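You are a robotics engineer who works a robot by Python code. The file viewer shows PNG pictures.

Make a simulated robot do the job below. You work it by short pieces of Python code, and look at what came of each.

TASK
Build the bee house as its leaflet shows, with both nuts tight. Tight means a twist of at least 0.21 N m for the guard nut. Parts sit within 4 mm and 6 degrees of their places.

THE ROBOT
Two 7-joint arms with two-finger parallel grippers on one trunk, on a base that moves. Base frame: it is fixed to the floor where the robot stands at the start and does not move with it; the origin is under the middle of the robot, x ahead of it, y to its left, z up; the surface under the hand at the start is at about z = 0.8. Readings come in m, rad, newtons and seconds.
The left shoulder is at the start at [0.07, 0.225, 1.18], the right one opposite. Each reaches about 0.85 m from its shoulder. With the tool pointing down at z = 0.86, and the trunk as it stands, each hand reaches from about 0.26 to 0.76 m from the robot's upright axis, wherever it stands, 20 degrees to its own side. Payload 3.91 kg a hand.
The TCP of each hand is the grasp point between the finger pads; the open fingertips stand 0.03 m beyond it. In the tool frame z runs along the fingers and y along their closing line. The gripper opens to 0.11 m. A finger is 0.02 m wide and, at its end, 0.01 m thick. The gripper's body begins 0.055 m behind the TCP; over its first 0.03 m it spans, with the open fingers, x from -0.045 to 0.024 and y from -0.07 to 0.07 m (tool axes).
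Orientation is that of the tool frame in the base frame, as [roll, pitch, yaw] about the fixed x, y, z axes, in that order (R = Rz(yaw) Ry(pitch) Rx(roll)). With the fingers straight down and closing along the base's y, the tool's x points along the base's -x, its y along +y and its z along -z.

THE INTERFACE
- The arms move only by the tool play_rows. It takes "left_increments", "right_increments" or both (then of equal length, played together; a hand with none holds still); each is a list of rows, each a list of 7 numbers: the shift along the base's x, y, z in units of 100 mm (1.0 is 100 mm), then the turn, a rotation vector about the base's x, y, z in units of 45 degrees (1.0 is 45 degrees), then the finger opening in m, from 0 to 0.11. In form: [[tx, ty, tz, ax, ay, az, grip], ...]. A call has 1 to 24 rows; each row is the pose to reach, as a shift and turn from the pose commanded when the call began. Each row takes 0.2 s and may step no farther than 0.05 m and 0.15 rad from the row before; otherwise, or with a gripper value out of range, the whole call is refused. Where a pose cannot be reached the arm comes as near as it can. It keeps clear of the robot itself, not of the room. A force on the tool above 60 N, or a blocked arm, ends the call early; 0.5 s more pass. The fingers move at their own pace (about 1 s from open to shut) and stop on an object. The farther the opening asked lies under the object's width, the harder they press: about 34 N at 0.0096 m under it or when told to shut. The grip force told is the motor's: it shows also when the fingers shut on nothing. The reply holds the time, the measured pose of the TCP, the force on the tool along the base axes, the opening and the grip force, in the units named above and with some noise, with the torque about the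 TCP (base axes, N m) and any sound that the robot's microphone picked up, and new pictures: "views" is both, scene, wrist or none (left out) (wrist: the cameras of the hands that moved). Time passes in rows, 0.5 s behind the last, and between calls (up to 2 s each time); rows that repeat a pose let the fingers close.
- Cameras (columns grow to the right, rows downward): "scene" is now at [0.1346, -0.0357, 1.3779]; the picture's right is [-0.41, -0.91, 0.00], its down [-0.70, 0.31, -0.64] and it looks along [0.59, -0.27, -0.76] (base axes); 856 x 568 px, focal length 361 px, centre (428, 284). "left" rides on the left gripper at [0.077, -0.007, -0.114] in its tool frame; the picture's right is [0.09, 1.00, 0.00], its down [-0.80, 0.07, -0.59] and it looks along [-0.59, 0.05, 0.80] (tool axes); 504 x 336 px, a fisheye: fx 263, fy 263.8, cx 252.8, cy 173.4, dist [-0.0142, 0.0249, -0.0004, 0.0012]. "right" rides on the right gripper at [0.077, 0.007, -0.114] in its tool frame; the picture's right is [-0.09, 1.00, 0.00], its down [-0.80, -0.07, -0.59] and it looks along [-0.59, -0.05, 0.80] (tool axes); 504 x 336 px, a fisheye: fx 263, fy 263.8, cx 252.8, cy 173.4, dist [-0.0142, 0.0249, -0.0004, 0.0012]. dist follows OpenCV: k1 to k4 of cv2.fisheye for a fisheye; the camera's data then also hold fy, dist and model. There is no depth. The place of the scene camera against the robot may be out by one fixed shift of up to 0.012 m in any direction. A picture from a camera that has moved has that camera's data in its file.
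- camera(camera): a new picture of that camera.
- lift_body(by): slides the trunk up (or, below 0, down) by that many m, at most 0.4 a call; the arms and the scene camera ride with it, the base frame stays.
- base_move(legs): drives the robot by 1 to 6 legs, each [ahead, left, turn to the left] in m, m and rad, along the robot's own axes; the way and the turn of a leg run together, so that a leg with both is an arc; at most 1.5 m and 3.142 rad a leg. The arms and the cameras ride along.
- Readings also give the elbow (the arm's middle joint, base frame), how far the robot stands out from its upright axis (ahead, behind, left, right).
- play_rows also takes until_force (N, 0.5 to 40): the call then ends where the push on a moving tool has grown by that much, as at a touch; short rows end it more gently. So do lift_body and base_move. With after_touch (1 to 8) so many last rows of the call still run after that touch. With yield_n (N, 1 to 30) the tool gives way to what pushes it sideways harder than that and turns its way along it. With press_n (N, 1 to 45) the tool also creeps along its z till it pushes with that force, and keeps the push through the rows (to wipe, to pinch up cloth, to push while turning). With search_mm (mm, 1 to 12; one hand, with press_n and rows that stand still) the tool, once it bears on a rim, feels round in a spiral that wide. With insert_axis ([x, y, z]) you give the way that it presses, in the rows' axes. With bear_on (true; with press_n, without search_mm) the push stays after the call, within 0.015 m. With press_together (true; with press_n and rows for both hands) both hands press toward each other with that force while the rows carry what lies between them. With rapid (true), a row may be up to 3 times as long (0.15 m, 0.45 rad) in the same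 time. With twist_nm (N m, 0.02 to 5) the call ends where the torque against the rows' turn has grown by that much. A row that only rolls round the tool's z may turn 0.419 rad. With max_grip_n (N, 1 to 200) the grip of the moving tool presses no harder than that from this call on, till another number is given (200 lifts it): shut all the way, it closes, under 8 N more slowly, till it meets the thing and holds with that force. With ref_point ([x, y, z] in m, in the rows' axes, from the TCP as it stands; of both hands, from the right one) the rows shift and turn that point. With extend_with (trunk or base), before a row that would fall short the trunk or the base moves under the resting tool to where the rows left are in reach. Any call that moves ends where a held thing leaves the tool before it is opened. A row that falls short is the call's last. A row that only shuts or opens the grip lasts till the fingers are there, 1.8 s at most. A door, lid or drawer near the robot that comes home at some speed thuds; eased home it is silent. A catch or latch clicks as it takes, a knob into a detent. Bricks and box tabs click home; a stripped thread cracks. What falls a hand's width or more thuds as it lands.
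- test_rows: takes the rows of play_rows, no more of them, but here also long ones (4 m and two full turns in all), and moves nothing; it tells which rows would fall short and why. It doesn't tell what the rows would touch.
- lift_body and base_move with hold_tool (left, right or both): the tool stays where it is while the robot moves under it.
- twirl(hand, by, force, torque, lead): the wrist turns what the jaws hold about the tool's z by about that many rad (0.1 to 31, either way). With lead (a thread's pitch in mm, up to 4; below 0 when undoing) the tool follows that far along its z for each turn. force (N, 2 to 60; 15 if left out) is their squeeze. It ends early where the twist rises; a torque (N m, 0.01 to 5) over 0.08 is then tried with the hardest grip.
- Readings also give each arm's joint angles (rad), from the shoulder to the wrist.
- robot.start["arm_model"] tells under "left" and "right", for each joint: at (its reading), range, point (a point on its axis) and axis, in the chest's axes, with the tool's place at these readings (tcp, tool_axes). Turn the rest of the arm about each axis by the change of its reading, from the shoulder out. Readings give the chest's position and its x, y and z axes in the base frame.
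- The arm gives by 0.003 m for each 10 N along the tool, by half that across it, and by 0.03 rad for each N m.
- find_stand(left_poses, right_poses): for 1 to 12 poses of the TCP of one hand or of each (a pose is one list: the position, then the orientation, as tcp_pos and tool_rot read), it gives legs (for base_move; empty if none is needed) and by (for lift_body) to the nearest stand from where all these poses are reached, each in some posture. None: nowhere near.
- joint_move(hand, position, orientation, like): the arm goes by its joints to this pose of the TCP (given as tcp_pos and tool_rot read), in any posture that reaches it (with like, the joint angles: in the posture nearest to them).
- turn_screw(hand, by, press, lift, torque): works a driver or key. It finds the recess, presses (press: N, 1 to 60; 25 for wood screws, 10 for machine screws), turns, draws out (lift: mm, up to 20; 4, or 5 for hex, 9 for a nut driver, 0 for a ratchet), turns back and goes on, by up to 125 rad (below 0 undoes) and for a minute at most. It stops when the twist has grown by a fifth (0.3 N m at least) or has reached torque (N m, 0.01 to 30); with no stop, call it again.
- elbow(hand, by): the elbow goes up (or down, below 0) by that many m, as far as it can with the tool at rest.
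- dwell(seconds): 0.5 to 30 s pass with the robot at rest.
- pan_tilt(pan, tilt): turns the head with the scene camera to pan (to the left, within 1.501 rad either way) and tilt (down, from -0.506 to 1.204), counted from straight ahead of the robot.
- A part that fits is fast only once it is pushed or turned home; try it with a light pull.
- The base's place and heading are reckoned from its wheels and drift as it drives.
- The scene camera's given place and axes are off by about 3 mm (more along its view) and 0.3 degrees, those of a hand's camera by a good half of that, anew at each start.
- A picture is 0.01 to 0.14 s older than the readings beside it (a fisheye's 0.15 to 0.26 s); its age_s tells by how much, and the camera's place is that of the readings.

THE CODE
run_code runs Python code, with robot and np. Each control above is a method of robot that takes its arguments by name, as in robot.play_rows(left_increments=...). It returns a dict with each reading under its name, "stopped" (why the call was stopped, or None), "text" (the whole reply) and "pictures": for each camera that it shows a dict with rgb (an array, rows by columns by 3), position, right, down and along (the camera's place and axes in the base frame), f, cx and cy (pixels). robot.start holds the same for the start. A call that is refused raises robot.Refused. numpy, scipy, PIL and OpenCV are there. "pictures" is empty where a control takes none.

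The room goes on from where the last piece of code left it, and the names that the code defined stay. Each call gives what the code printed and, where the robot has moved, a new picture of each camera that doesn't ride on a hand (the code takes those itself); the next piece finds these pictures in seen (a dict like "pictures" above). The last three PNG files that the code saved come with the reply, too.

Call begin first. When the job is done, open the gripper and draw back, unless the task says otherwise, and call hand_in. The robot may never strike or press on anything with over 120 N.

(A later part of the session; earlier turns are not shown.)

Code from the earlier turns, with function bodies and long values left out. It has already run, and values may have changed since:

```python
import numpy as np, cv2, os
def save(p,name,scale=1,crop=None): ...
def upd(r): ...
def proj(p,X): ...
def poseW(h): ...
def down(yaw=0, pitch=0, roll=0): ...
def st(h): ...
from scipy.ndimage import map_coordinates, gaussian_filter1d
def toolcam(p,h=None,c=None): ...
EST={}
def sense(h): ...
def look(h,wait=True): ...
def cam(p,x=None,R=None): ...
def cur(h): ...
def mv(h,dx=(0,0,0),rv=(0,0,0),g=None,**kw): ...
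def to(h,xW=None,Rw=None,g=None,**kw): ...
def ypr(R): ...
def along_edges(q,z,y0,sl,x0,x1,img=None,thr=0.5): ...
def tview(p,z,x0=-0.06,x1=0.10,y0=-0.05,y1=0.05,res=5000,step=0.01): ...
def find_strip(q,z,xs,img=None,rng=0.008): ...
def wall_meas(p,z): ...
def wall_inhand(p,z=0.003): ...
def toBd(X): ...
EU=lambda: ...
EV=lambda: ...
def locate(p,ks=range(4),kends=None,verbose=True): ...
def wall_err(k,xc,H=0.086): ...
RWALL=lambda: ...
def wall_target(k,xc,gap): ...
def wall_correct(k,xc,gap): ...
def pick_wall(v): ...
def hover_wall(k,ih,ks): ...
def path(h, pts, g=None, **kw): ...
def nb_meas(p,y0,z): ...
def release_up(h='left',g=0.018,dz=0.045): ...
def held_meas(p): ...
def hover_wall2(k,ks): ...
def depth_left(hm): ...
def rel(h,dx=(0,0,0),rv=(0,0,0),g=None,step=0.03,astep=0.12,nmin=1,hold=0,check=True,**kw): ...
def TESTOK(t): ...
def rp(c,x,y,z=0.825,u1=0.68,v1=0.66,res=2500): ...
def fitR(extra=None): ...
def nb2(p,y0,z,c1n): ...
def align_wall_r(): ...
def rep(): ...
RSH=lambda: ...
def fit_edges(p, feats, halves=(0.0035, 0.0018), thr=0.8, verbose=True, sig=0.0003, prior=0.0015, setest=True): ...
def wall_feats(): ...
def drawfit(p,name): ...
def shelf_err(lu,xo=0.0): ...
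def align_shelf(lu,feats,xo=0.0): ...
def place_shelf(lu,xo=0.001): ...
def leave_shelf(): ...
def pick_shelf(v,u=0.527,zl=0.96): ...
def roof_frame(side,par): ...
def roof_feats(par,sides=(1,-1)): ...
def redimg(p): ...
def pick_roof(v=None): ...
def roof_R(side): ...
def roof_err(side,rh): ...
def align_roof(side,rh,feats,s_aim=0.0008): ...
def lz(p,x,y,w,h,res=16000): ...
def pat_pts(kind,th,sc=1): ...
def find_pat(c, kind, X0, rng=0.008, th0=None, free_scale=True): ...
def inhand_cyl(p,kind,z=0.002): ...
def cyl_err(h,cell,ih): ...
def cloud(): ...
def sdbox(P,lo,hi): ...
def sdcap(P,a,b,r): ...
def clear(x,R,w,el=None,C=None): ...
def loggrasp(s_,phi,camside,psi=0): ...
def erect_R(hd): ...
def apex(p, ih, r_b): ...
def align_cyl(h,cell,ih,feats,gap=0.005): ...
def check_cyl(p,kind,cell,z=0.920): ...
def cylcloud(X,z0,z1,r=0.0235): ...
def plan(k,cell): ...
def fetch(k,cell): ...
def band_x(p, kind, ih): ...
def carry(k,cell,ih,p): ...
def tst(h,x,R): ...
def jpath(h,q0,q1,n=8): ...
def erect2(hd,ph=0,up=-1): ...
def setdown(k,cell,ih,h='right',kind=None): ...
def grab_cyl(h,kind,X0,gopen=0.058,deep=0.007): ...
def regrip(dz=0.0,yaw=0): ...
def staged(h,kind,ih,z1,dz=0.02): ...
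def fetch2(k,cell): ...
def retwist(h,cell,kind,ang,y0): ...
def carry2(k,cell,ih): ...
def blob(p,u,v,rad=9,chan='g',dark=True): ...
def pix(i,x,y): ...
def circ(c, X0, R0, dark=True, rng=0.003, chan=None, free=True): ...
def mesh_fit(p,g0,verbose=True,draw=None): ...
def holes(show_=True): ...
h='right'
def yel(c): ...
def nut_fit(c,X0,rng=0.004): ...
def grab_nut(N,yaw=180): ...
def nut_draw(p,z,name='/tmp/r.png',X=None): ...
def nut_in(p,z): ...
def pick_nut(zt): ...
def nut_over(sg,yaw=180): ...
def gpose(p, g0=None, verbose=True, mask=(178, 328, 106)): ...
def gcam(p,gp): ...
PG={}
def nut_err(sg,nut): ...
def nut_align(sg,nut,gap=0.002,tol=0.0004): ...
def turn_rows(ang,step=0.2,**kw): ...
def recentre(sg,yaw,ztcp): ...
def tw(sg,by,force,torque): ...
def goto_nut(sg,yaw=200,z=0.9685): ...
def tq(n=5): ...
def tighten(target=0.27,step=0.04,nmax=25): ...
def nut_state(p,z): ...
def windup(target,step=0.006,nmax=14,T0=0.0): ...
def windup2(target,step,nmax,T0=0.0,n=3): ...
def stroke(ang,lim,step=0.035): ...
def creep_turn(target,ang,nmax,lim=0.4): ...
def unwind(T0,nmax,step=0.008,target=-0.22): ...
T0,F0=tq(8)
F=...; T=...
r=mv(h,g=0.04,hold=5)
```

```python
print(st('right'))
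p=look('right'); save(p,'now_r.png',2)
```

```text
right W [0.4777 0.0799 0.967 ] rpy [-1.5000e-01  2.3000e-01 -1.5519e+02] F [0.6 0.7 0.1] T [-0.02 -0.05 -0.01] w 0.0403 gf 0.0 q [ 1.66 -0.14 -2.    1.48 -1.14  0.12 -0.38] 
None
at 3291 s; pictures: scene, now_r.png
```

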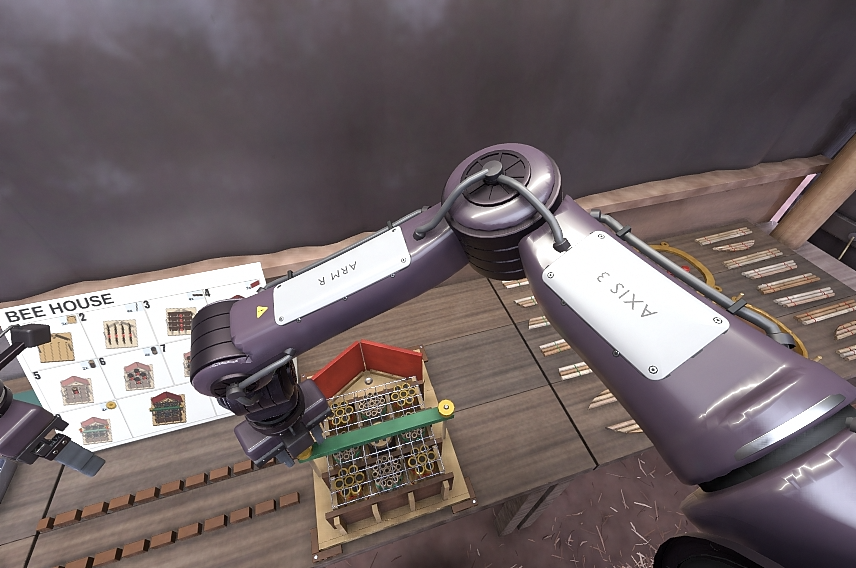

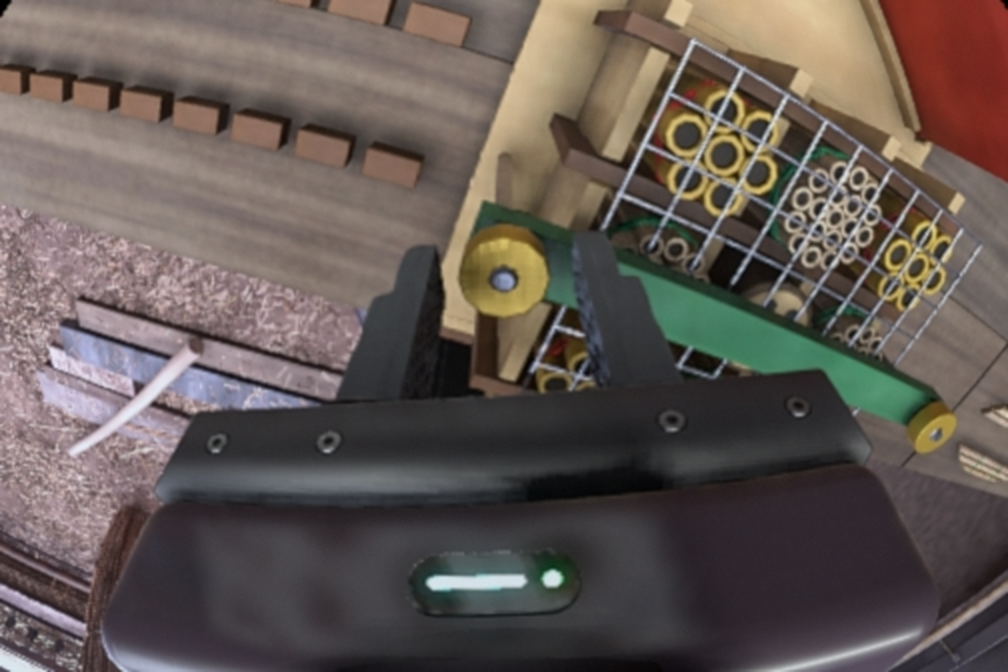

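```python
print(robot.start['arm_model']['right'] if False else [ (j.get('range')) for j in robot.start['arm_model']['right']['joints']] if 'joints' in robot.start['arm_model']['right'] else list(robot.start['arm_model']['right'].keys()))
p,P=goto_nut(-1,185,0.9665)
nut_state(p,P[2]); st(h)
save(p,'r1.png',6,crop=(180,70,330,190))
x,R=cur(h)
for y in [95,140,230,275]:
    print(y, tst(h,x,down(y)))
```

```text
['at', 'range', 'point', 'axis', 'slides', 'tcp', 'tool_axes']
post in tool [ 1.99  2.37 40.63] z 0.9899
post in tool [ 0.17  0.35 40.3 ] z 0.9892
post in tool [-0.19 -0.68 40.77] z 0.9892
post in tool [-0.13 -0.74 17.64] z 0.9665
post [-1.17 -1.37] nut [ 0.55 -1.38] protrusion 2.95 corner angle W 15.4 amp 0.12
right W [ 0.477  -0.1553  0.9668] rpy [   0.21    0.4  -174.9 ] F [-0.1  0.5 -0.1] T [ 0.01 -0.01  0.02] w 0.0403 gf 0.1 q [ 1.72  0.62 -2.1   1.99 -1.12 -0.08 -0.33] 
95 every row is in reach
140 every row is in reach
230 every row is in reach
275 every row is in reach
at 3302 s; pictures: scene, r1.png
```

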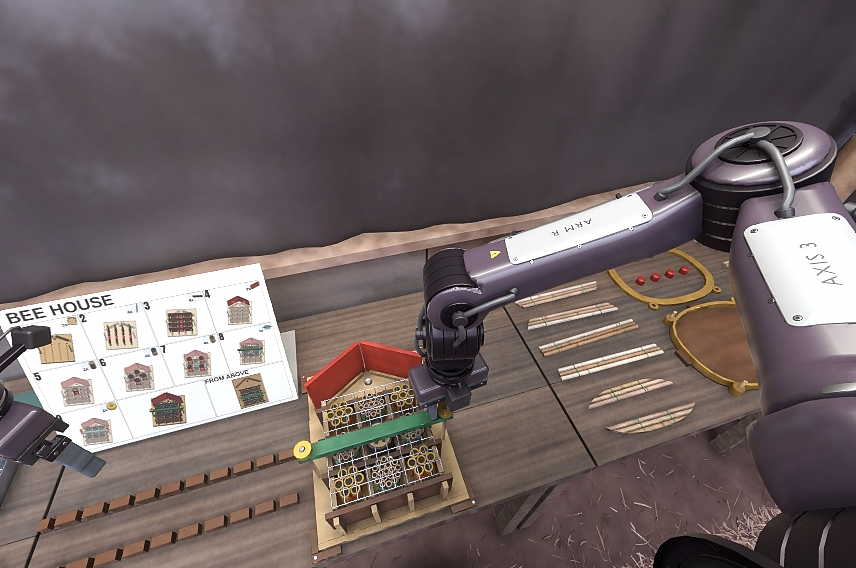

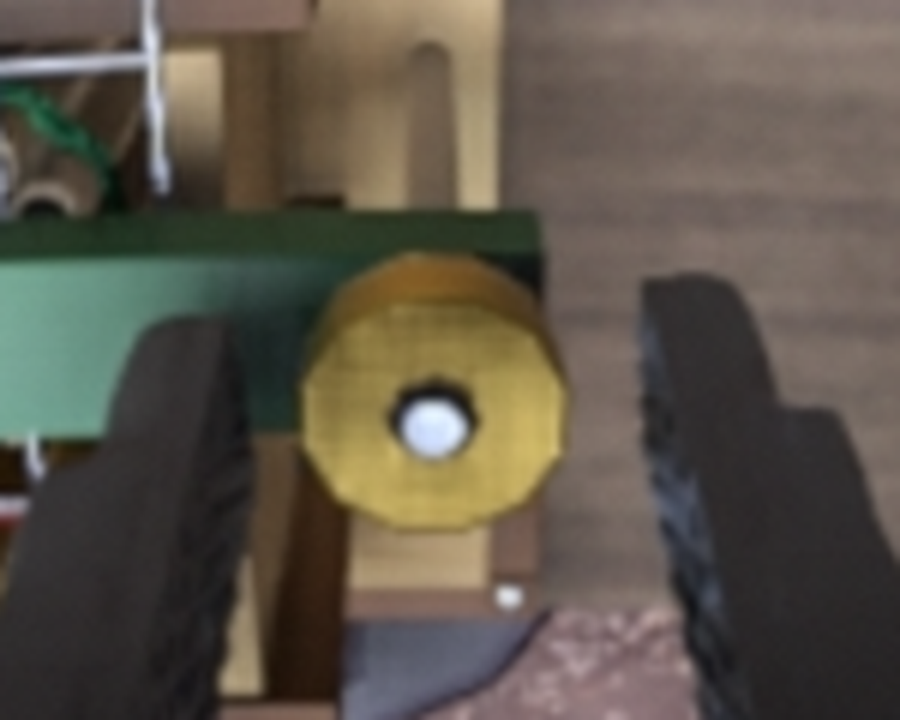

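```python
def grip_nut():
    r=mv(h,g=0.0,hold=7); print('grip',r[h+'_grip_width'],r[h+'_grasp_force']); T,F=tq(4); print('T0',np.round(T,3),np.round(F,1)); return T
def rel_nut():
    r=mv(h,g=0.04,hold=5); return r
def step_turn(deg,n,T0z=0.0,rows=6,lim=0.45,stop_at=None):
    # deg>0: tighten
    out=[]
    for i in range(n):
        r=path(h,[(0,0,0,-np.radians(deg)*(k+1)/rows) for k in range(rows)],twist_nm=lim); seq=[r[h+'_ft_torque'][2]]
        for k in range(6): r2=upd(robot.dwell(seconds=0.5)); seq.append(r2[h+'_ft_torque'][2])
        x=[l for l in r['text'].split('\n') if not any(l.startswith(k) for k in ['t:','left_','right','trunk','robot x','stands','chest','head'])]
        res=np.mean(seq[2:])-T0z; yw=ypr(poseW(h)[1])[2]%360
        print('yaw',round(yw,1),seq[:3],'rest',round(res,3),np.round(r2[h+'_mean force'],1),r[h+'_grip_width'],x); out.append((yw,res))
        if r['stopped'] or any('crack' in l for l in x) or (stop_at is not None and res>=stop_at): break
    return out
T0=grip_nut()
o=step_turn(-15,6)
rel_nut(); st(h)
```

```text
grip 0.0252 33.8
T0 [ 0.265 -0.132 -0.075] [ 0.8  3.2 -0. ]
yaw 188.2 [-0.09, -0.09, -0.1] rest -0.07 [ 0.8  2.6 -0.3] 0.0253 ['stopped in row 3 (right hand): the torque grew by the amount asked; the commanded pose is now the measured one']
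right W [ 0.477  -0.1563  0.9675] rpy [  -0.21    0.23 -171.81] F [ 0.3 -0.  -0.1] T [-0.02  0.03  0.  ] w 0.04 gf 0.0 q [ 1.72  0.62 -2.1   1.99 -1.11 -0.07 -0.39]
at 3313 s; pictures: scene
```

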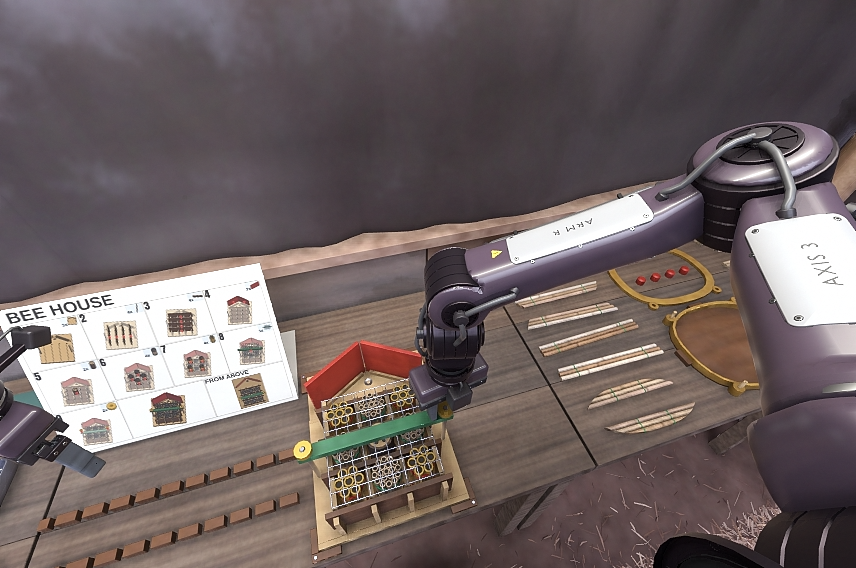

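```python
p,P=recentre(-1,187,0.9665); nut_state(p,P[2])
T0=grip_nut()
o=step_turn(-8,4,rows=12,lim=0.8)
st(h)
```

```text
post in tool [-2.500e-01  1.000e-02  1.658e+01] z 0.9663
post [-1.18 -0.68] nut [ 0.49 -0.68] protrusion 2.84 corner angle W 15.8 amp 0.14
grip 0.0251 33.9
T0 [0.173 0.022 0.015] [-0.2  0.3  0.2]
yaw 194.7 [-0.45, -0.3, -0.13] rest -0.148 [1.7 2.4 0.2] 0.0253 []
yaw 203.0 [-0.4, -0.23, -0.13] rest -0.086 [0.1 3.4 1.2] 0.0255 []
yaw 210.9 [-0.39, -0.25, -0.23] rest -0.118 [0.6 2.7 1.2] 0.0262 []
yaw 219.0 [-0.32, -0.12, -0.13] rest -0.084 [-0.2  3.4  0.8] 0.0265 []
right W [ 0.4766 -0.1555  0.9664] rpy [-1.5000e-01 -6.0000e-02 -1.4098e+02] F [-1.5  3.1  0.5] T [ 0.2   0.18 -0.04] w 0.0265 gf 33.8 q [ 1.76  0.59 -2.16  1.99 -1.06 -0.05 -0.91]
at 3345 s; pictures: scene
```

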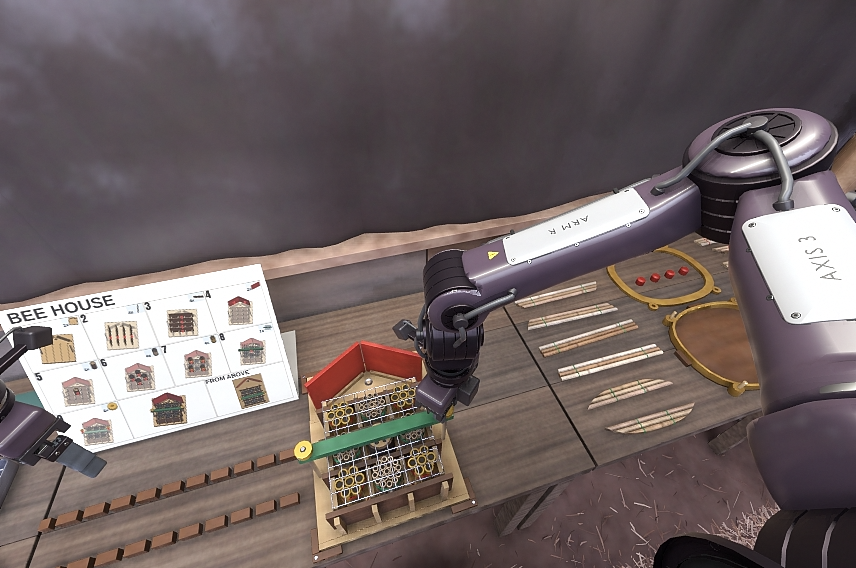

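```python
rel_nut()
p,P=recentre(-1,187,0.9665); nut_state(p,P[2]); save(p,'r1.png',6,crop=(180,70,330,190))
p=look(h); nut_state(p,P[2])
```

```text
post in tool [-0.89 -0.69 17.41] z 0.9663
post in tool [ 0.2   0.05 16.91] z 0.966
post [-0.81 -0.67] nut [ 1.09 -0.59] protrusion 3.23 corner angle W 1.6 amp 0.1
post [-0.8  -0.66] nut [ 1.09 -0.61] protrusion 3.21 corner angle W 3.0 amp 0.13
at 3350 s; pictures: scene, r1.png
```

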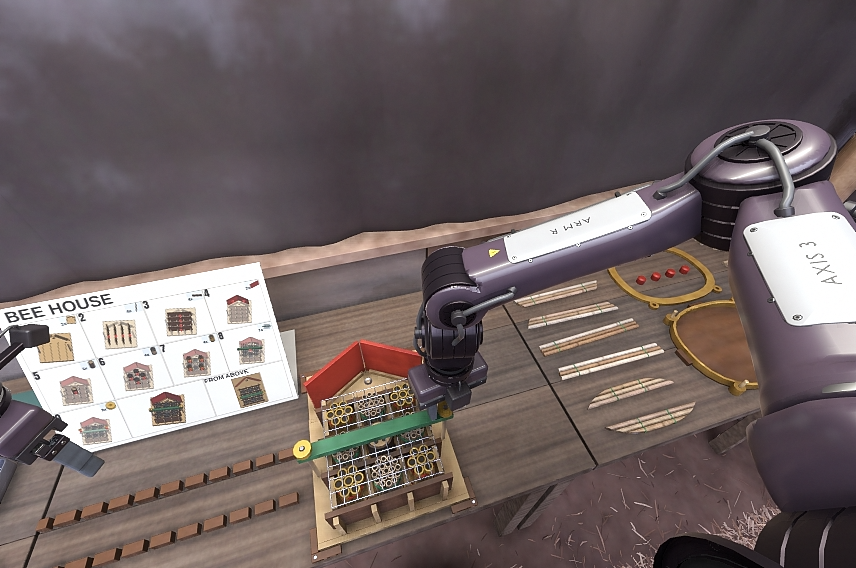

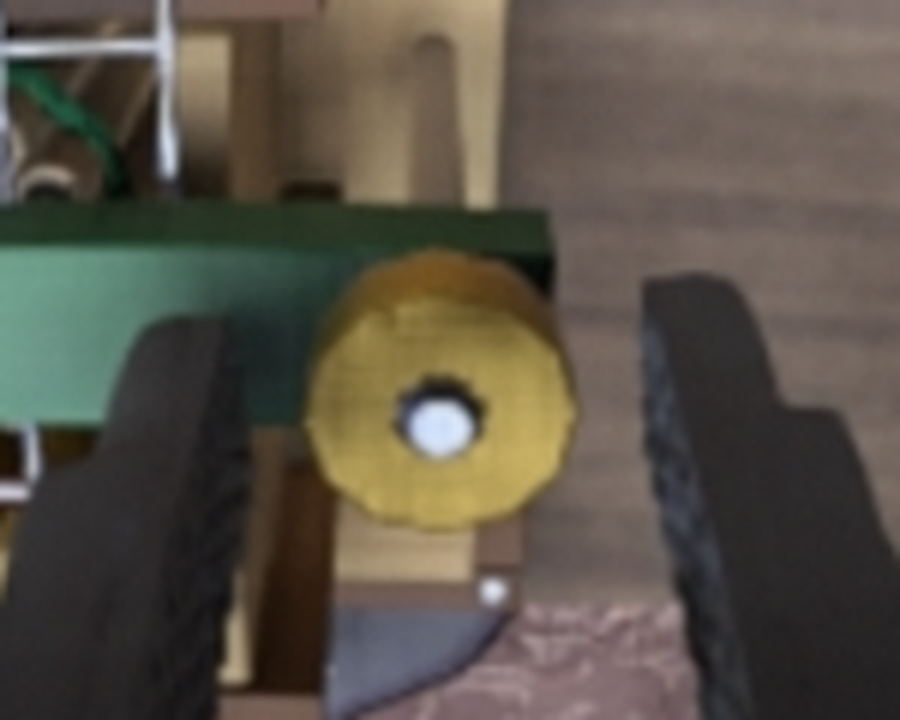

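```python
def ns(p,z):
    q=toolcam(p); a=np.asarray(p['rgb']).astype(float)
    n=nut_in(p,z); g=np.clip((a[...,0]-a[...,2])*2,0,255); rs=np.arange(0.011,0.017,0.00005); an=np.radians(np.arange(105,256,2.0)); rr=[]
    for a_ in an:
        uv=proj(q,n+rs[:,None]*np.array([np.cos(a_),np.sin(a_),0])); rr.append(rs[gaussian_filter1d(map_coordinates(g,[uv[:,1],uv[:,0]],order=3),6,order=1).argmin()])
    A=np.stack([np.ones_like(an),np.cos(an),np.sin(an),np.cos(2*an),np.cos(12*an),np.sin(12*an)],1); co=np.linalg.lstsq(A,np.array(rr),rcond=None)[0]
    ph=np.arctan2(co[5],co[4])/12; d=p['Re'].apply([np.cos(ph),np.sin(ph),0]); return np.degrees(np.arctan2(d[1],d[0]))%30
p,P=recentre(-1,158,0.9665); nut_state(p,P[2])
T0=grip_nut()
o=step_turn(-12,8,rows=24,lim=0.8)
st(h)
```

```text
post in tool [ 0.54  0.07 18.55] z 0.9667
post in tool [-0.28 -0.73 18.14] z 0.9665
post [-1.47 -0.67] nut [ 0.   -0.77] protrusion 2.53 corner angle W 3.9 amp 0.13
grip 0.0252 33.5
T0 [-0.003  0.082  0.19 ] [-0.7 -0.2  0.4]
yaw 169.7 [-0.34, -0.18, -0.12] rest -0.09 [ 2.6  2.2 -0.1] 0.0256 []
yaw 181.9 [-0.55, -0.2, -0.12] rest -0.118 [ 2.5  2.5 -0.2] 0.0255 []
yaw 194.2 [-0.48, -0.18, -0.09] rest -0.078 [2.1 2.6 1. ] 0.0254 []
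yaw 206.2 [-0.38, -0.17, -0.1] rest -0.086 [1.  4.4 1. ] 0.0256 []
yaw 218.0 [-0.28, -0.21, -0.05] rest -0.052 [-0.1  3.2  1.4] 0.0259 []
yaw 230.0 [-0.34, -0.15, -0.07] rest -0.064 [0.3 3.9 2. ] 0.0259 []
yaw 242.0 [-0.27, -0.14, -0.06] rest -0.042 [0.4 2.9 0. ] 0.0259 []
yaw 254.3 [-0.3, -0.09, -0.12] rest -0.056 [0.5 3.1 1.3] 0.026 []
right W [ 0.476  -0.1558  0.9679] rpy [-9.0000e-02  6.9000e-01 -1.0569e+02] F [-1.4  3.2  1.2] T [ 0.1  -0.09 -0.02] w 0.026 gf 33.8 q [ 1.79  0.59 -2.19  2.   -1.03 -0.03 -1.52]
at 3438 s; pictures: scene
```

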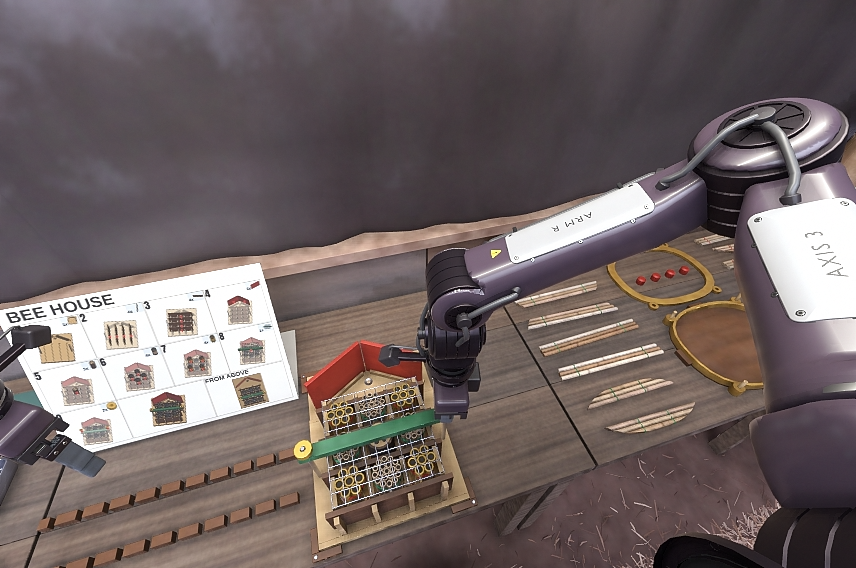

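```python
rel_nut()
p,P=recentre(-1,158+90-135+2,0.9665); nut_state(p,P[2])
T0=grip_nut()
o=step_turn(-15,10,rows=24,lim=0.8)
st(h)
```

```text
post in tool [-0.14 -0.96 14.65] z 0.9658
post [-0.98 -0.25] nut [ 0.43 -0.09] protrusion 2.34 corner angle W 2.0 amp 0.12
grip 0.0255 34.1
T0 [ 0.008 -0.045 -0.05 ] [0.3 0.1 0.1]
yaw 129.9 [-0.31, -0.06, -0.07] rest -0.052 [ 0.4 -1.3  1.7] 0.0255 []
yaw 144.7 [-0.26, -0.1, -0.08] rest -0.056 [ 2.7  2.  -0. ] 0.0255 []
yaw 159.8 [-0.24, -0.08, -0.07] rest -0.064 [0.5 3.4 1.4] 0.0255 []
yaw 174.6 [-0.2, -0.07, -0.06] rest -0.052 [ 2.4  1.5 -0.1] 0.0255 []
yaw 189.4 [-0.19, -0.1, -0.04] rest -0.032 [2.4 1.8 1.1] 0.0255 []
yaw 204.6 [-0.17, -0.1, -0.08] rest -0.04 [0.7 3.6 1.2] 0.0255 []
yaw 219.8 [-0.14, -0.13, -0.06] rest -0.048 [ 3.5  4.1 -0. ] 0.0255 []
yaw 234.8 [-0.11, -0.05, -0.04] rest -0.038 [1.7 5.  1.2] 0.0254 []
yaw 249.7 [-0.11, -0.1, -0.02] rest -0.034 [2.  4.4 1. ] 0.0254 []
yaw 264.7 [-0.12, -0.07, -0.08] rest -0.038 [0.6 4.2 1.7] 0.0254 []
right W [ 0.4763 -0.1537  0.9664] rpy [ -0.32   0.   -95.32] F [-1.1  4.8  2. ] T [ 0.09  0.16 -0.06] w 0.0254 gf 33.8 q [ 1.76  0.58 -2.19  1.98 -1.03 -0.05 -1.71]
at 3529 s; pictures: scene
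```

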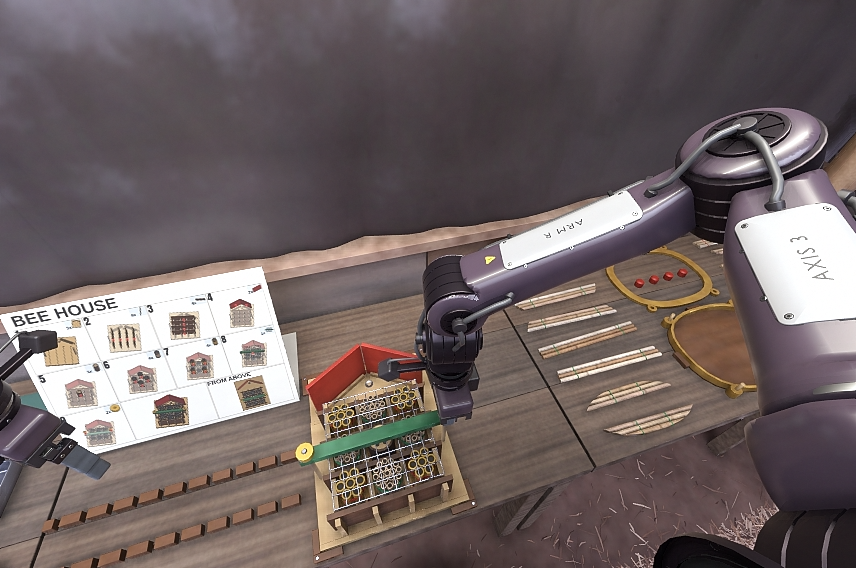

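```python
rel_nut()
p,P=recentre(-1,187,0.9665); nut_state(p,P[2])
p,P=goto_nut(1,208,0.9665); nut_state(p,P[2]); save(p,'r1.png',6,crop=(180,70,330,190))
T0=grip_nut()
o=step_turn(4,5,rows=12,lim=0.45,stop_at=0.33)
st(h)
```

```text
post in tool [ 0.15 -1.19 15.94] z 0.9657
post in tool [ 0.66 -0.47 15.8 ] z 0.9652
post in tool [ 0.63 -0.51 15.81] z 0.965
post in tool [-0.06  0.13 16.02] z 0.9649
post [-0.85 -0.48] nut [ 0.62 -0.55] protrusion 2.47 corner angle W 1.4 amp 0.11
post in tool [-1.21  1.57 41.28] z 0.9906
post in tool [ 0.11  0.73 41.7 ] z 0.9906
post in tool [-0.19 -0.22 40.95] z 0.9901
post in tool [-0.24 -0.29 17.24] z 0.9664
post [ 0.4  -0.54] nut [ 1.82 -0.77] protrusion 2.42 corner angle W 20.2 amp 0.11
grip 0.0252 34.7
T0 [-0.012 -0.002 -0.008] [-0.1 -0.3 -0.1]
yaw 206.4 [0.03, 0.01, 0.01] rest 0.006 [1.5 1.8 0.6] 0.0252 ['stopped in row 10 (right hand): the torque grew by the amount asked; the commanded pose is now the measured one']
right W [0.4767 0.0814 0.9669] rpy [ 9.0000e-02 -3.4000e-01 -1.5359e+02] F [ 1.6  2.7 -0.7] T [ 0.04 -0.02  0.02] w 0.0252 gf 34.0 q [ 1.58 -0.14 -1.97  1.44 -1.18  0.06 -0.44]
at 3559 s; pictures: scene, r1.png
```

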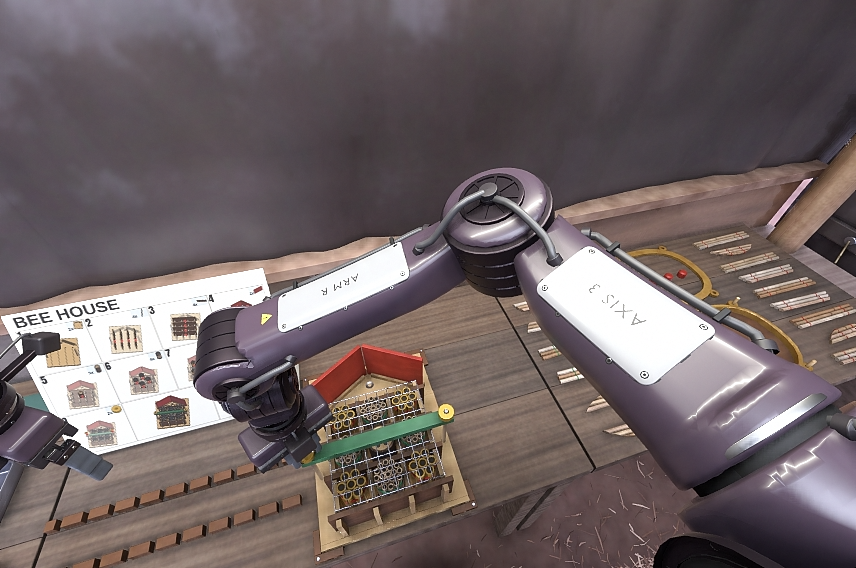

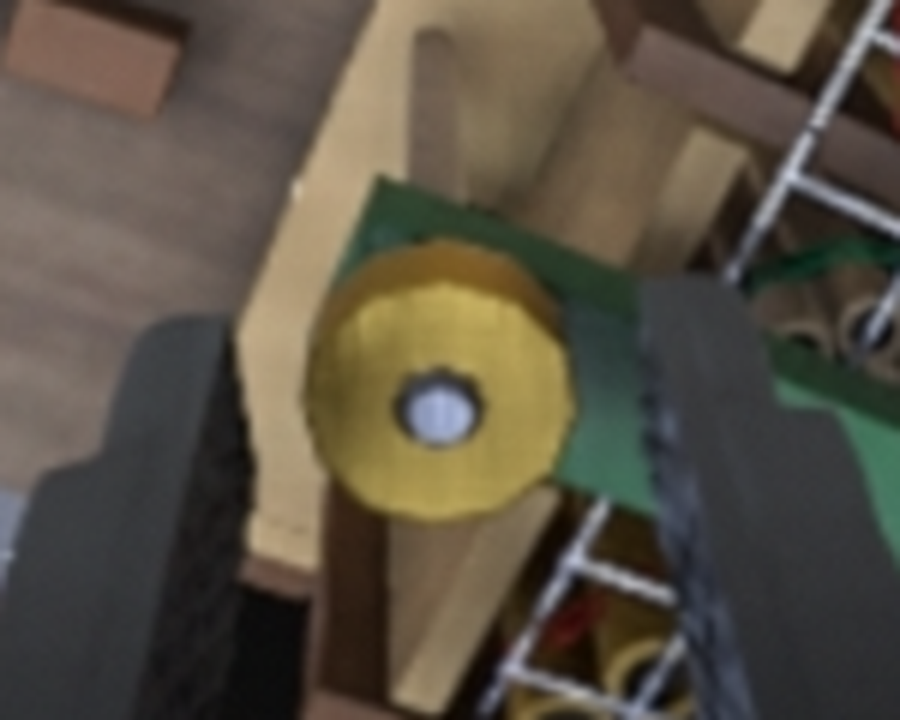

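```python
def probe(deg,rows,lim):
    y0=ypr(poseW(h)[1])[2]%360; T,F=tq(3)
    r=path(h,[(0,0,0,-np.radians(deg)*(k+1)/rows) for k in range(rows)],twist_nm=lim)
    y1=ypr(poseW(h)[1])[2]%360
    print('deg',deg,'lim',lim,'T before',round(T[2],3),'yaw',round(y0,1),'->',round(y1,1),'T after',r[h+'_ft_torque'][2],'w',r[h+'_grip_width'],'|',r['stopped'])
    return bool(r['stopped'])
for lim in [0.21,0.26,0.31,0.36,0.42]:
    if not probe(-12,6,lim): break
```

```text
deg -12 lim 0.21 T before 0.013 yaw 206.4 -> 218.0 T after -0.12 w 0.0252 | None
at 3563 s; pictures: scene
```

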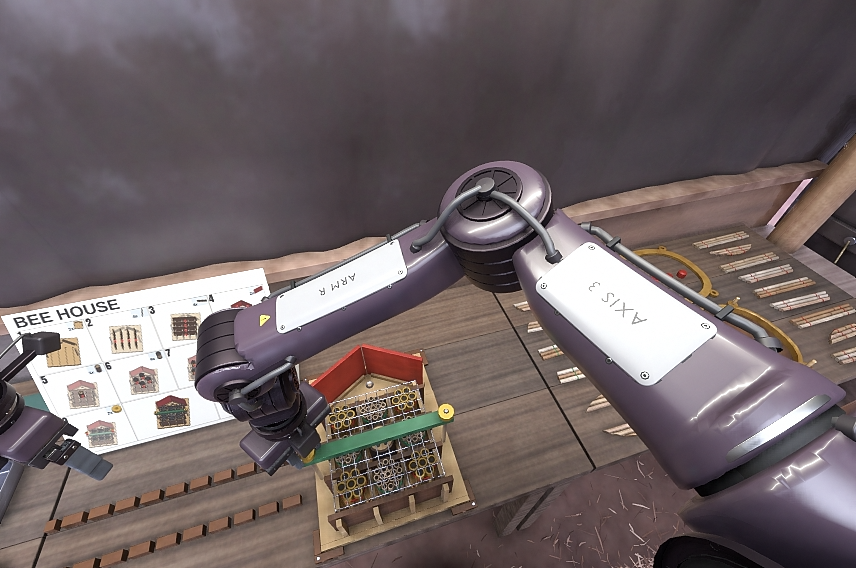

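```python
for lim in [0.1,0.14,0.18]:
    if not probe(-12,6,lim): break
o=step_turn(-15,3,rows=24,lim=0.8)
st(h)
```

```text
deg -12 lim 0.1 T before -0.037 yaw 218.0 -> 230.1 T after -0.1 w 0.0252 | None
yaw 245.5 [-0.11, -0.09, -0.03] rest -0.018 [2.3 1.2 2.5] 0.0252 []
yaw 260.2 [-0.08, -0.05, -0.04] rest -0.03 [ 1.9  1.2 -0.3] 0.0252 []
yaw 275.1 [-0.07, 0.0, -0.04] rest -0.038 [-0.3 -1.4 -0.1] 0.0252 []
right W [0.4772 0.0811 0.967 ] rpy [ -0.15  -0.4  -84.89] F [ 0.3 -1.8 -1.3] T [-0.01 -0.03 -0.05] w 0.0252 gf 34.0 q [ 1.72 -0.21 -2.13  1.48 -1.    0.2  -1.53]
at 3591 s; pictures: scene
```

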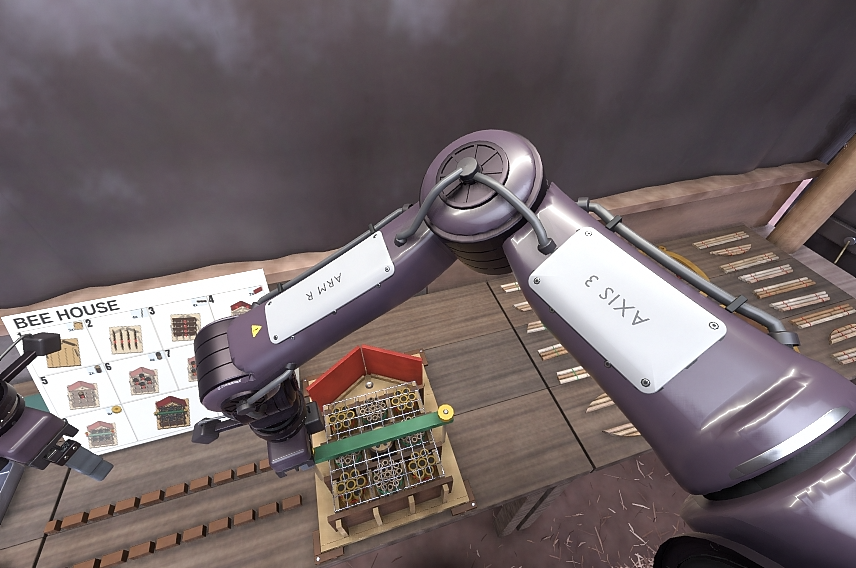

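```python
UND=68.7
XL=np.array([0.4772,0.0809])
def half_undo(z0):
    global UND
    rel_nut()
    r=to(h,[XL[0],XL[1],z0],down(185),astep=0.14); r=to(h,[XL[0],XL[1],z0],down(95),astep=0.14)
    r=mv(h,g=0.0,hold=7); w=r[h+'_grip_width']
    n=12; r=path(h,[(0,0,0.0005*(k+1)/n,np.pi*(k+1)/n) for k in range(n)],twist_nm=0.4); assert not r['stopped'], r['stopped']
    UND+=180; T,F=tq(2); za=poseW(h)[0][2]
    r=path(h,[(0,0,0.0006),(0,0,0.0012),(0,0,0.0012),(0,0,0.0012)]); T2,F2=tq(2); zb=poseW(h)[0][2]
    print('undone',UND,'w',w,r[h+'_grip_width'],'T',round(T[2],3),'F',np.round(F,1),'pull F',np.round(F2,1),'z',round(za,4),round(zb,4))
    if F2[2]<-1.8: path(h,[(0,0,-0.0006),(0,0,-0.0012)])
    return F2[2]
for i in range(5):
    f=half_undo(0.9667+UND/360*0.001)
    if f>-1.8: break
st(h)
```

```text
undone 248.7 w 0.025 0.025 T -0.01 F [ 2.4  3.5 -0. ] pull F [ 3.9  5.5 -3.2] z 0.9673 0.9673
undone 428.7 w 0.0252 0.0246 T -0.03 F [1.7 7.1 1.2] pull F [ 1.6  7.3 -1.8] z 0.9692 0.9692
right W [0.4772 0.0809 0.9692] rpy [-1.500e-01 -6.000e-02 -8.518e+01] F [-0.3  7.6 -1.2] T [ 0.18 -0.08 -0.03] w 0.0246 gf 34.2 q [ 1.72 -0.2  -2.13  1.48 -0.99  0.2  -1.52]
at 3623 s; pictures: scene
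```

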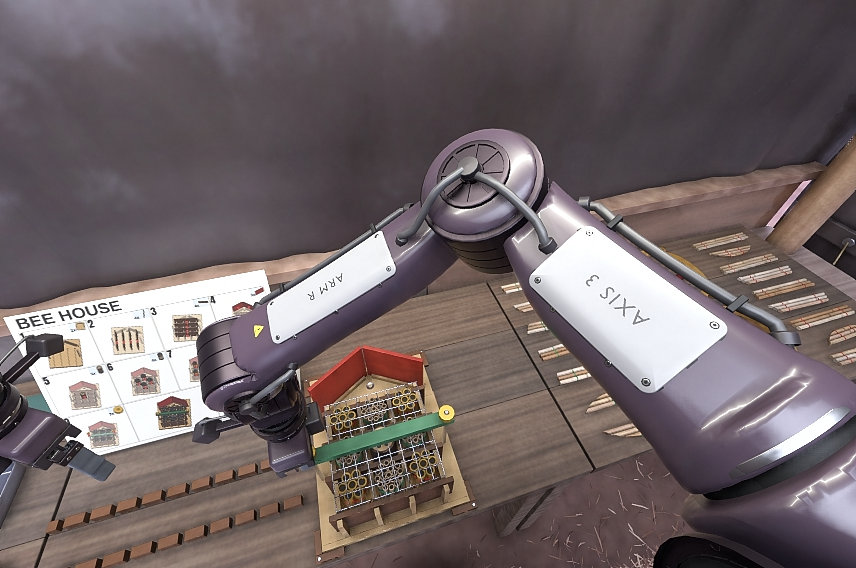

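```python
XL=np.array([0.4774,0.0816])
def half_undo(z0):
    global UND
    rel_nut()
    r=to(h,[XL[0],XL[1],z0],down(185),astep=0.14); r=to(h,[XL[0],XL[1],z0],down(95),astep=0.14)
    r=mv(h,g=0.0,hold=7); w=r[h+'_grip_width']; T0,F0=tq(2)
    n=12; r=path(h,[(0,0,0.0005*(k+1)/n,np.pi*(k+1)/n) for k in range(n)],twist_nm=0.4); assert not r['stopped'], r['stopped']
    UND+=180; T,F=tq(2); za=poseW(h)[0][2]
    r=path(h,[(0,0,0.0006),(0,0,0.0012),(0,0,0.0012),(0,0,0.0012)]); T2,F2=tq(2); zb=poseW(h)[0][2]
    print('undone',UND,'w',w,r[h+'_grip_width'],'F0',np.round(F0,1),'T',round(T[2],3),'F',np.round(F,1),'pull F',np.round(F2,1),'z',round(za,4),round(zb,4))
    d=F2[2]-F[2]
    if d<-1.5: path(h,[(0,0,-0.0006),(0,0,-0.0012)])
    return d
for i in range(5):
    f=half_undo(0.9667+UND/360*0.001)
    if f>-1.5: break
st(h); p=look(h); save(p,'r1.png',6,crop=(180,70,330,190))
```

```text
undone 608.7 w 0.0252 0.0252 F0 [0.  0.2 0.2] T 0.0 F [-1.3  2.3  2.5] pull F [-1.5  2.2  2.4] z 0.9695 0.9695
right W [0.477  0.0809 0.9695] rpy [  0.09  -0.46 -85.12] F [-2.4  1.8  2.3] T [ 0.03 -0.01  0.02] w 0.0252 gf 33.7 q [ 1.74 -0.21 -2.14  1.48 -0.98  0.21 -1.52]
at 3640 s; pictures: scene, r1.png
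```

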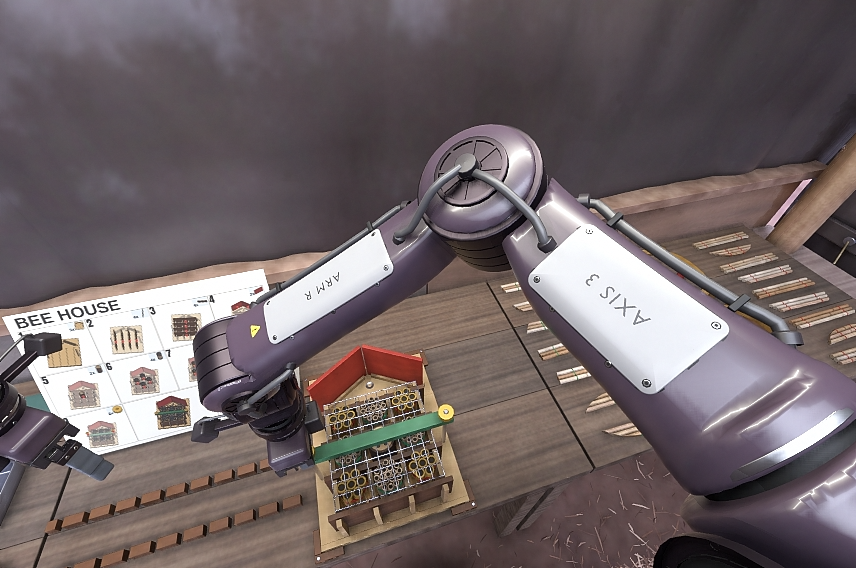

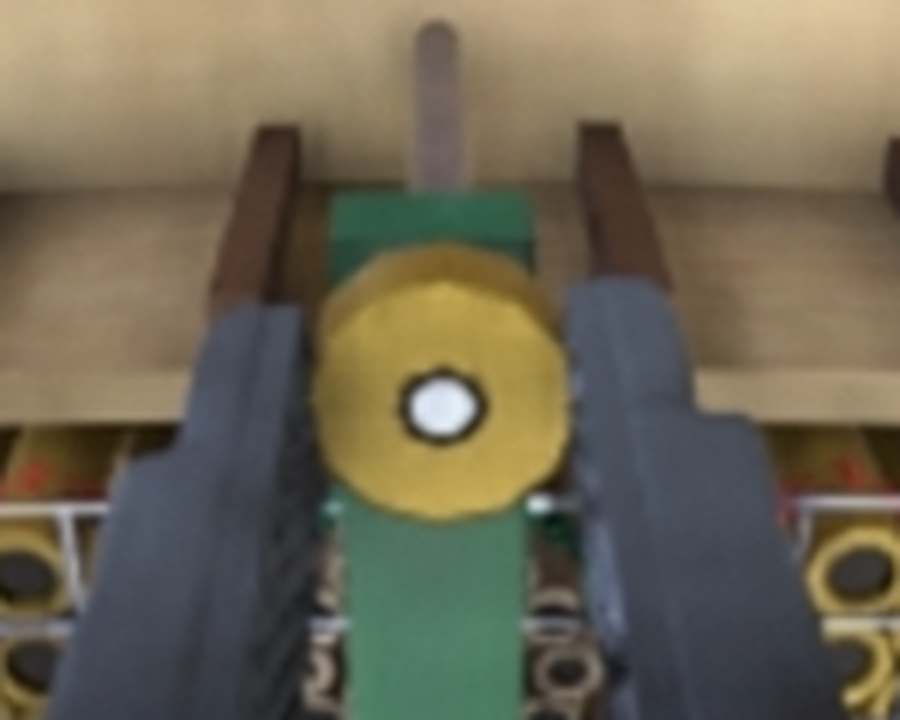

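```python
for k in range(3):
    r=path(h,[(0,0,0.0005),(0,0,0.001),(0,0,0.001)]); T2,F2=tq(2); print(np.round(F2,1),np.round(poseW(h)[0],4),r[h+'_tcp_pos'])
    if F2[2]<-2: break
print(r['text'])
```

```text
[-0.8  2.9 -0. ] [0.4771 0.0809 0.9696] [0.5456, -0.2628, 0.9696]
[-0.2  2.7 -2.6] [0.4771 0.0809 0.9696] [0.5456, -0.2628, 0.9696]
t: 3642.5
left_tcp_pos: [0.6688, -0.0088, 1.0567]
left_tool_rot: [-3.14, 0.003, -0.825]
left_contact_force: [0.3, 0.5, -0.2]
left_ft_torque: [0.01, 0.03, 0.0]
left_grip_width: 0.0901
left_grasp_force: 0.0
left_joint angles: [1.841, 1.239, -1.979, 1.81, -1.403, 0.042, -1.538]
left_elbow: [0.4585, 0.1856, 1.3735]
right_tcp_pos: [0.5456, -0.2628, 0.9696]
right_tool_rot: [3.14, 0.006, 1.353]
right_contact_force: [-0.1, 3.3, -2.9]
right_ft_torque: [0.06, -0.06, 0.02]
right_grip_width: 0.0252
right_grasp_force: 34.7
right_joint angles: [1.74, -0.211, -2.14, 1.485, -0.984, 0.209, -1.513]
right_elbow: [0.4344, -0.4844, 1.388]
right joints allow a turn about the tool's z of: [4.712, -1.222]
trunk travel left (down, up): [-0.845, 0.095]
robot x, y, heading: [0.1338, -0.2375, -0.301]
stands out: [0.537, 0.265, 0.578, 0.287]
chest position: [0.1421, -0.2373, 1.3485]
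chest axes: [[0.9548, -0.2972, -0.0039], [0.2972, 0.9548, -0.0029], [0.0046, 0.0016, 1.0]]
head pan, tilt: [-0.3, 0.799]
at 3644 s; pictures: scene
```

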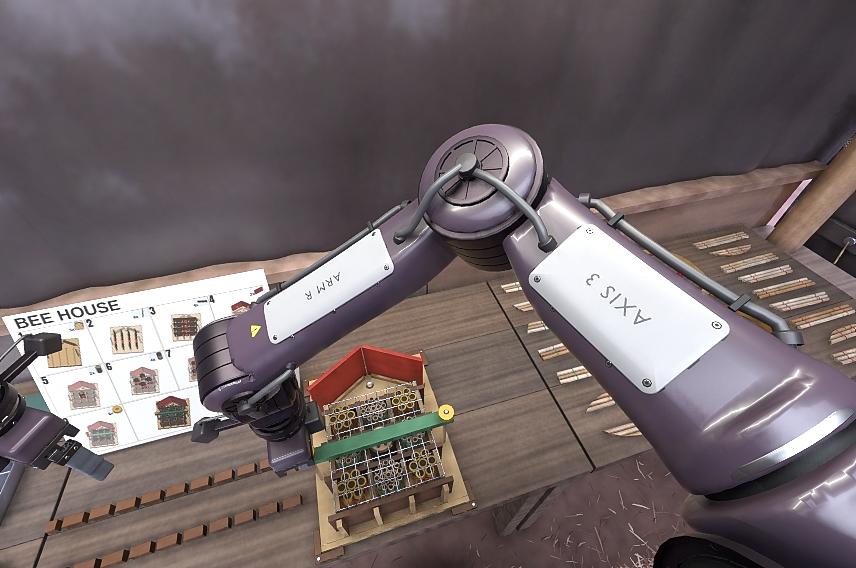

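```python
path(h,[(0,0,-0.0005),(0,0,-0.001)])
def half_undo(z0,ang=180):
    global UND
    rel_nut()
    r=to(h,[XL[0],XL[1],z0],down(185),astep=0.14); r=to(h,[XL[0],XL[1],z0],down(95),astep=0.14)
    r=mv(h,g=0.0,hold=7); w=r[h+'_grip_width']; T0,F0=tq(2); zg=poseW(h)[0][2]
    n=12; r=path(h,[(0,0,0.0007*(k+1)/n,np.radians(ang)*(k+1)/n) for k in range(n)],twist_nm=0.4); assert not r['stopped'], r['stopped']
    UND+=ang; T,F=tq(2); za=poseW(h)[0][2]
    r=path(h,[(0,0,0.001),(0,0,0.0022),(0,0,0.0022),(0,0,0.0022)]); T2,F2=tq(2); zb=poseW(h)[0][2]
    print('undone',UND,'w',w,r[h+'_grip_width'],'F0',np.round(F0,1),'T',round(T[2],3),'F',np.round(F,1),'pull F',np.round(F2,1),'z',round(zg,4),round(za,4),round(zb,4))
    d=F2[2]-F[2]
    if d<-1.5: path(h,[(0,0,-0.001),(0,0,-0.0022)])
    return d
for i in range(6):
    f=half_undo(0.9667+UND/360*0.001)
    if f>-1.5: break
st(h); p=look(h); save(p,'r1.png',6,crop=(180,70,330,190))
```

```text
undone 788.7 w 0.0252 0.0251 F0 [-0.4  0.   0.1] T -0.02 F [-3.2 -0.3  2.8] pull F [-2.8  0.3 -2.8] z 0.9701 0.9708 0.9708
undone 968.7 w 0.0252 0.0252 F0 [-1.7  1.1  0.1] T -0.035 F [-5.3 -2.  -0. ] pull F [-2.7 -1.  -5.9] z 0.9668 0.9687 0.9687
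undone 1148.7 w 0.0248 0.0248 F0 [-3.4  0.5  0.3] T -0.005 F [-5.  -6.   0.7] pull F [-3.7 -5.7 -4.4] z 0.9691 0.9687 0.9688
undone 1328.7 w 0.0252 0.0252 F0 [-1.8  0.5 -0.1] T -0.02 F [ 1.2  3.7 -0.1] pull F [ 0.3  4.6 -5.2] z 0.9706 0.9702 0.9702
undone 1508.7 w 0.0251 0.0251 F0 [-1.2  2.3 -0.1] T 0.015 F [-2.2  0.5 -0.2] pull F [-2.6  0.7 -0.9] z 0.9708 0.9712 0.9731
right W [0.4776 0.08   0.9731] rpy [-3.000e-02 -4.000e-01 -8.518e+01] F [-3.5 -0.7 -1.4] T [-0.    0.11  0.  ] w 0.0251 gf 33.6 q [ 1.73 -0.21 -2.13  1.48 -1.    0.2  -1.52]
at 3730 s; pictures: scene, r1.png
```

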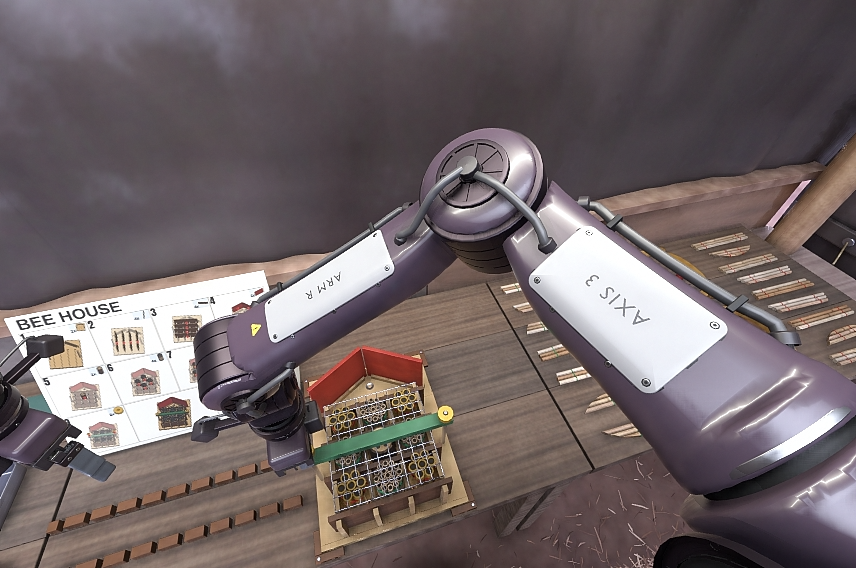

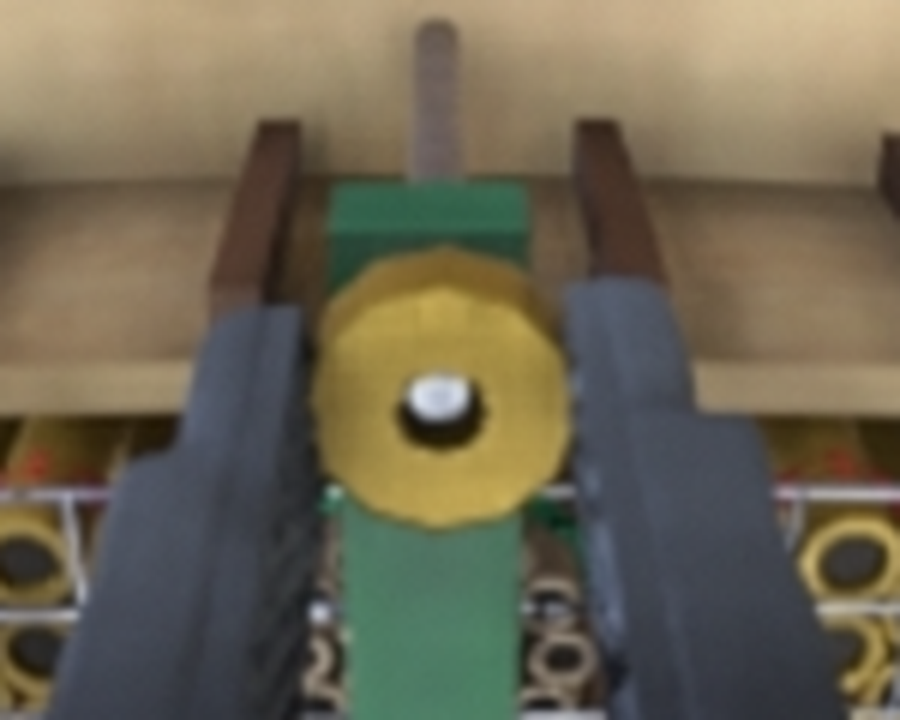

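```python
path(h,[(0.0,0,0),(-0.0004,0,0)])
for k in range(12):
    r=path(h,[(0,0,-0.0005),(0,0,-0.0005)]); T2,F2=tq(3); print(k,np.round(F2,1),np.round(poseW(h)[0],4),round(T2[2],3))
    if F2[2]>6: break
p=look(h); gp=gpose(p,verbose=False); P=gp[0].apply(PG[1])+gp[1]; nut_state(p,P[2]); save(p,'r1.png',6,crop=(180,70,330,190))
```

```text
0 [ 0.1  0.3 -0.7] [0.4772 0.0796 0.9732] 0.007
1 [ 0.1  0.1 -0.4] [0.4772 0.0796 0.9732] 0.0
2 [-0.4  2.2 -0.4] [0.4765 0.0801 0.9726] -0.003
3 [-0.5  2.5  0.1] [0.4782 0.0812 0.9717] 0.0
4 [-0.9  2.5 -0.2] [0.4782 0.0812 0.9716] 0.003
5 [-0.6  2.4  1.1] [0.4782 0.0812 0.9714] 0.007
6 [-0.8  2.4  4.2] [0.4782 0.0812 0.9714] -0.01
7 [0.2 1.5 4.1] [0.4781 0.0811 0.9714] -0.023
8 [-0.5  0.3  4.7] [0.4781 0.0813 0.9714] 0.0
9 [0.3 1.2 4.3] [0.4781 0.0811 0.9714] -0.007
10 [-1.   2.   6.9] [0.4782 0.0812 0.9714] -0.007
post [ 0.37 -0.6 ] nut [-1.13 -0.59] protrusion -2.63 corner angle W 28.7 amp 0.2
at 3753 s; pictures: scene, r1.png
```

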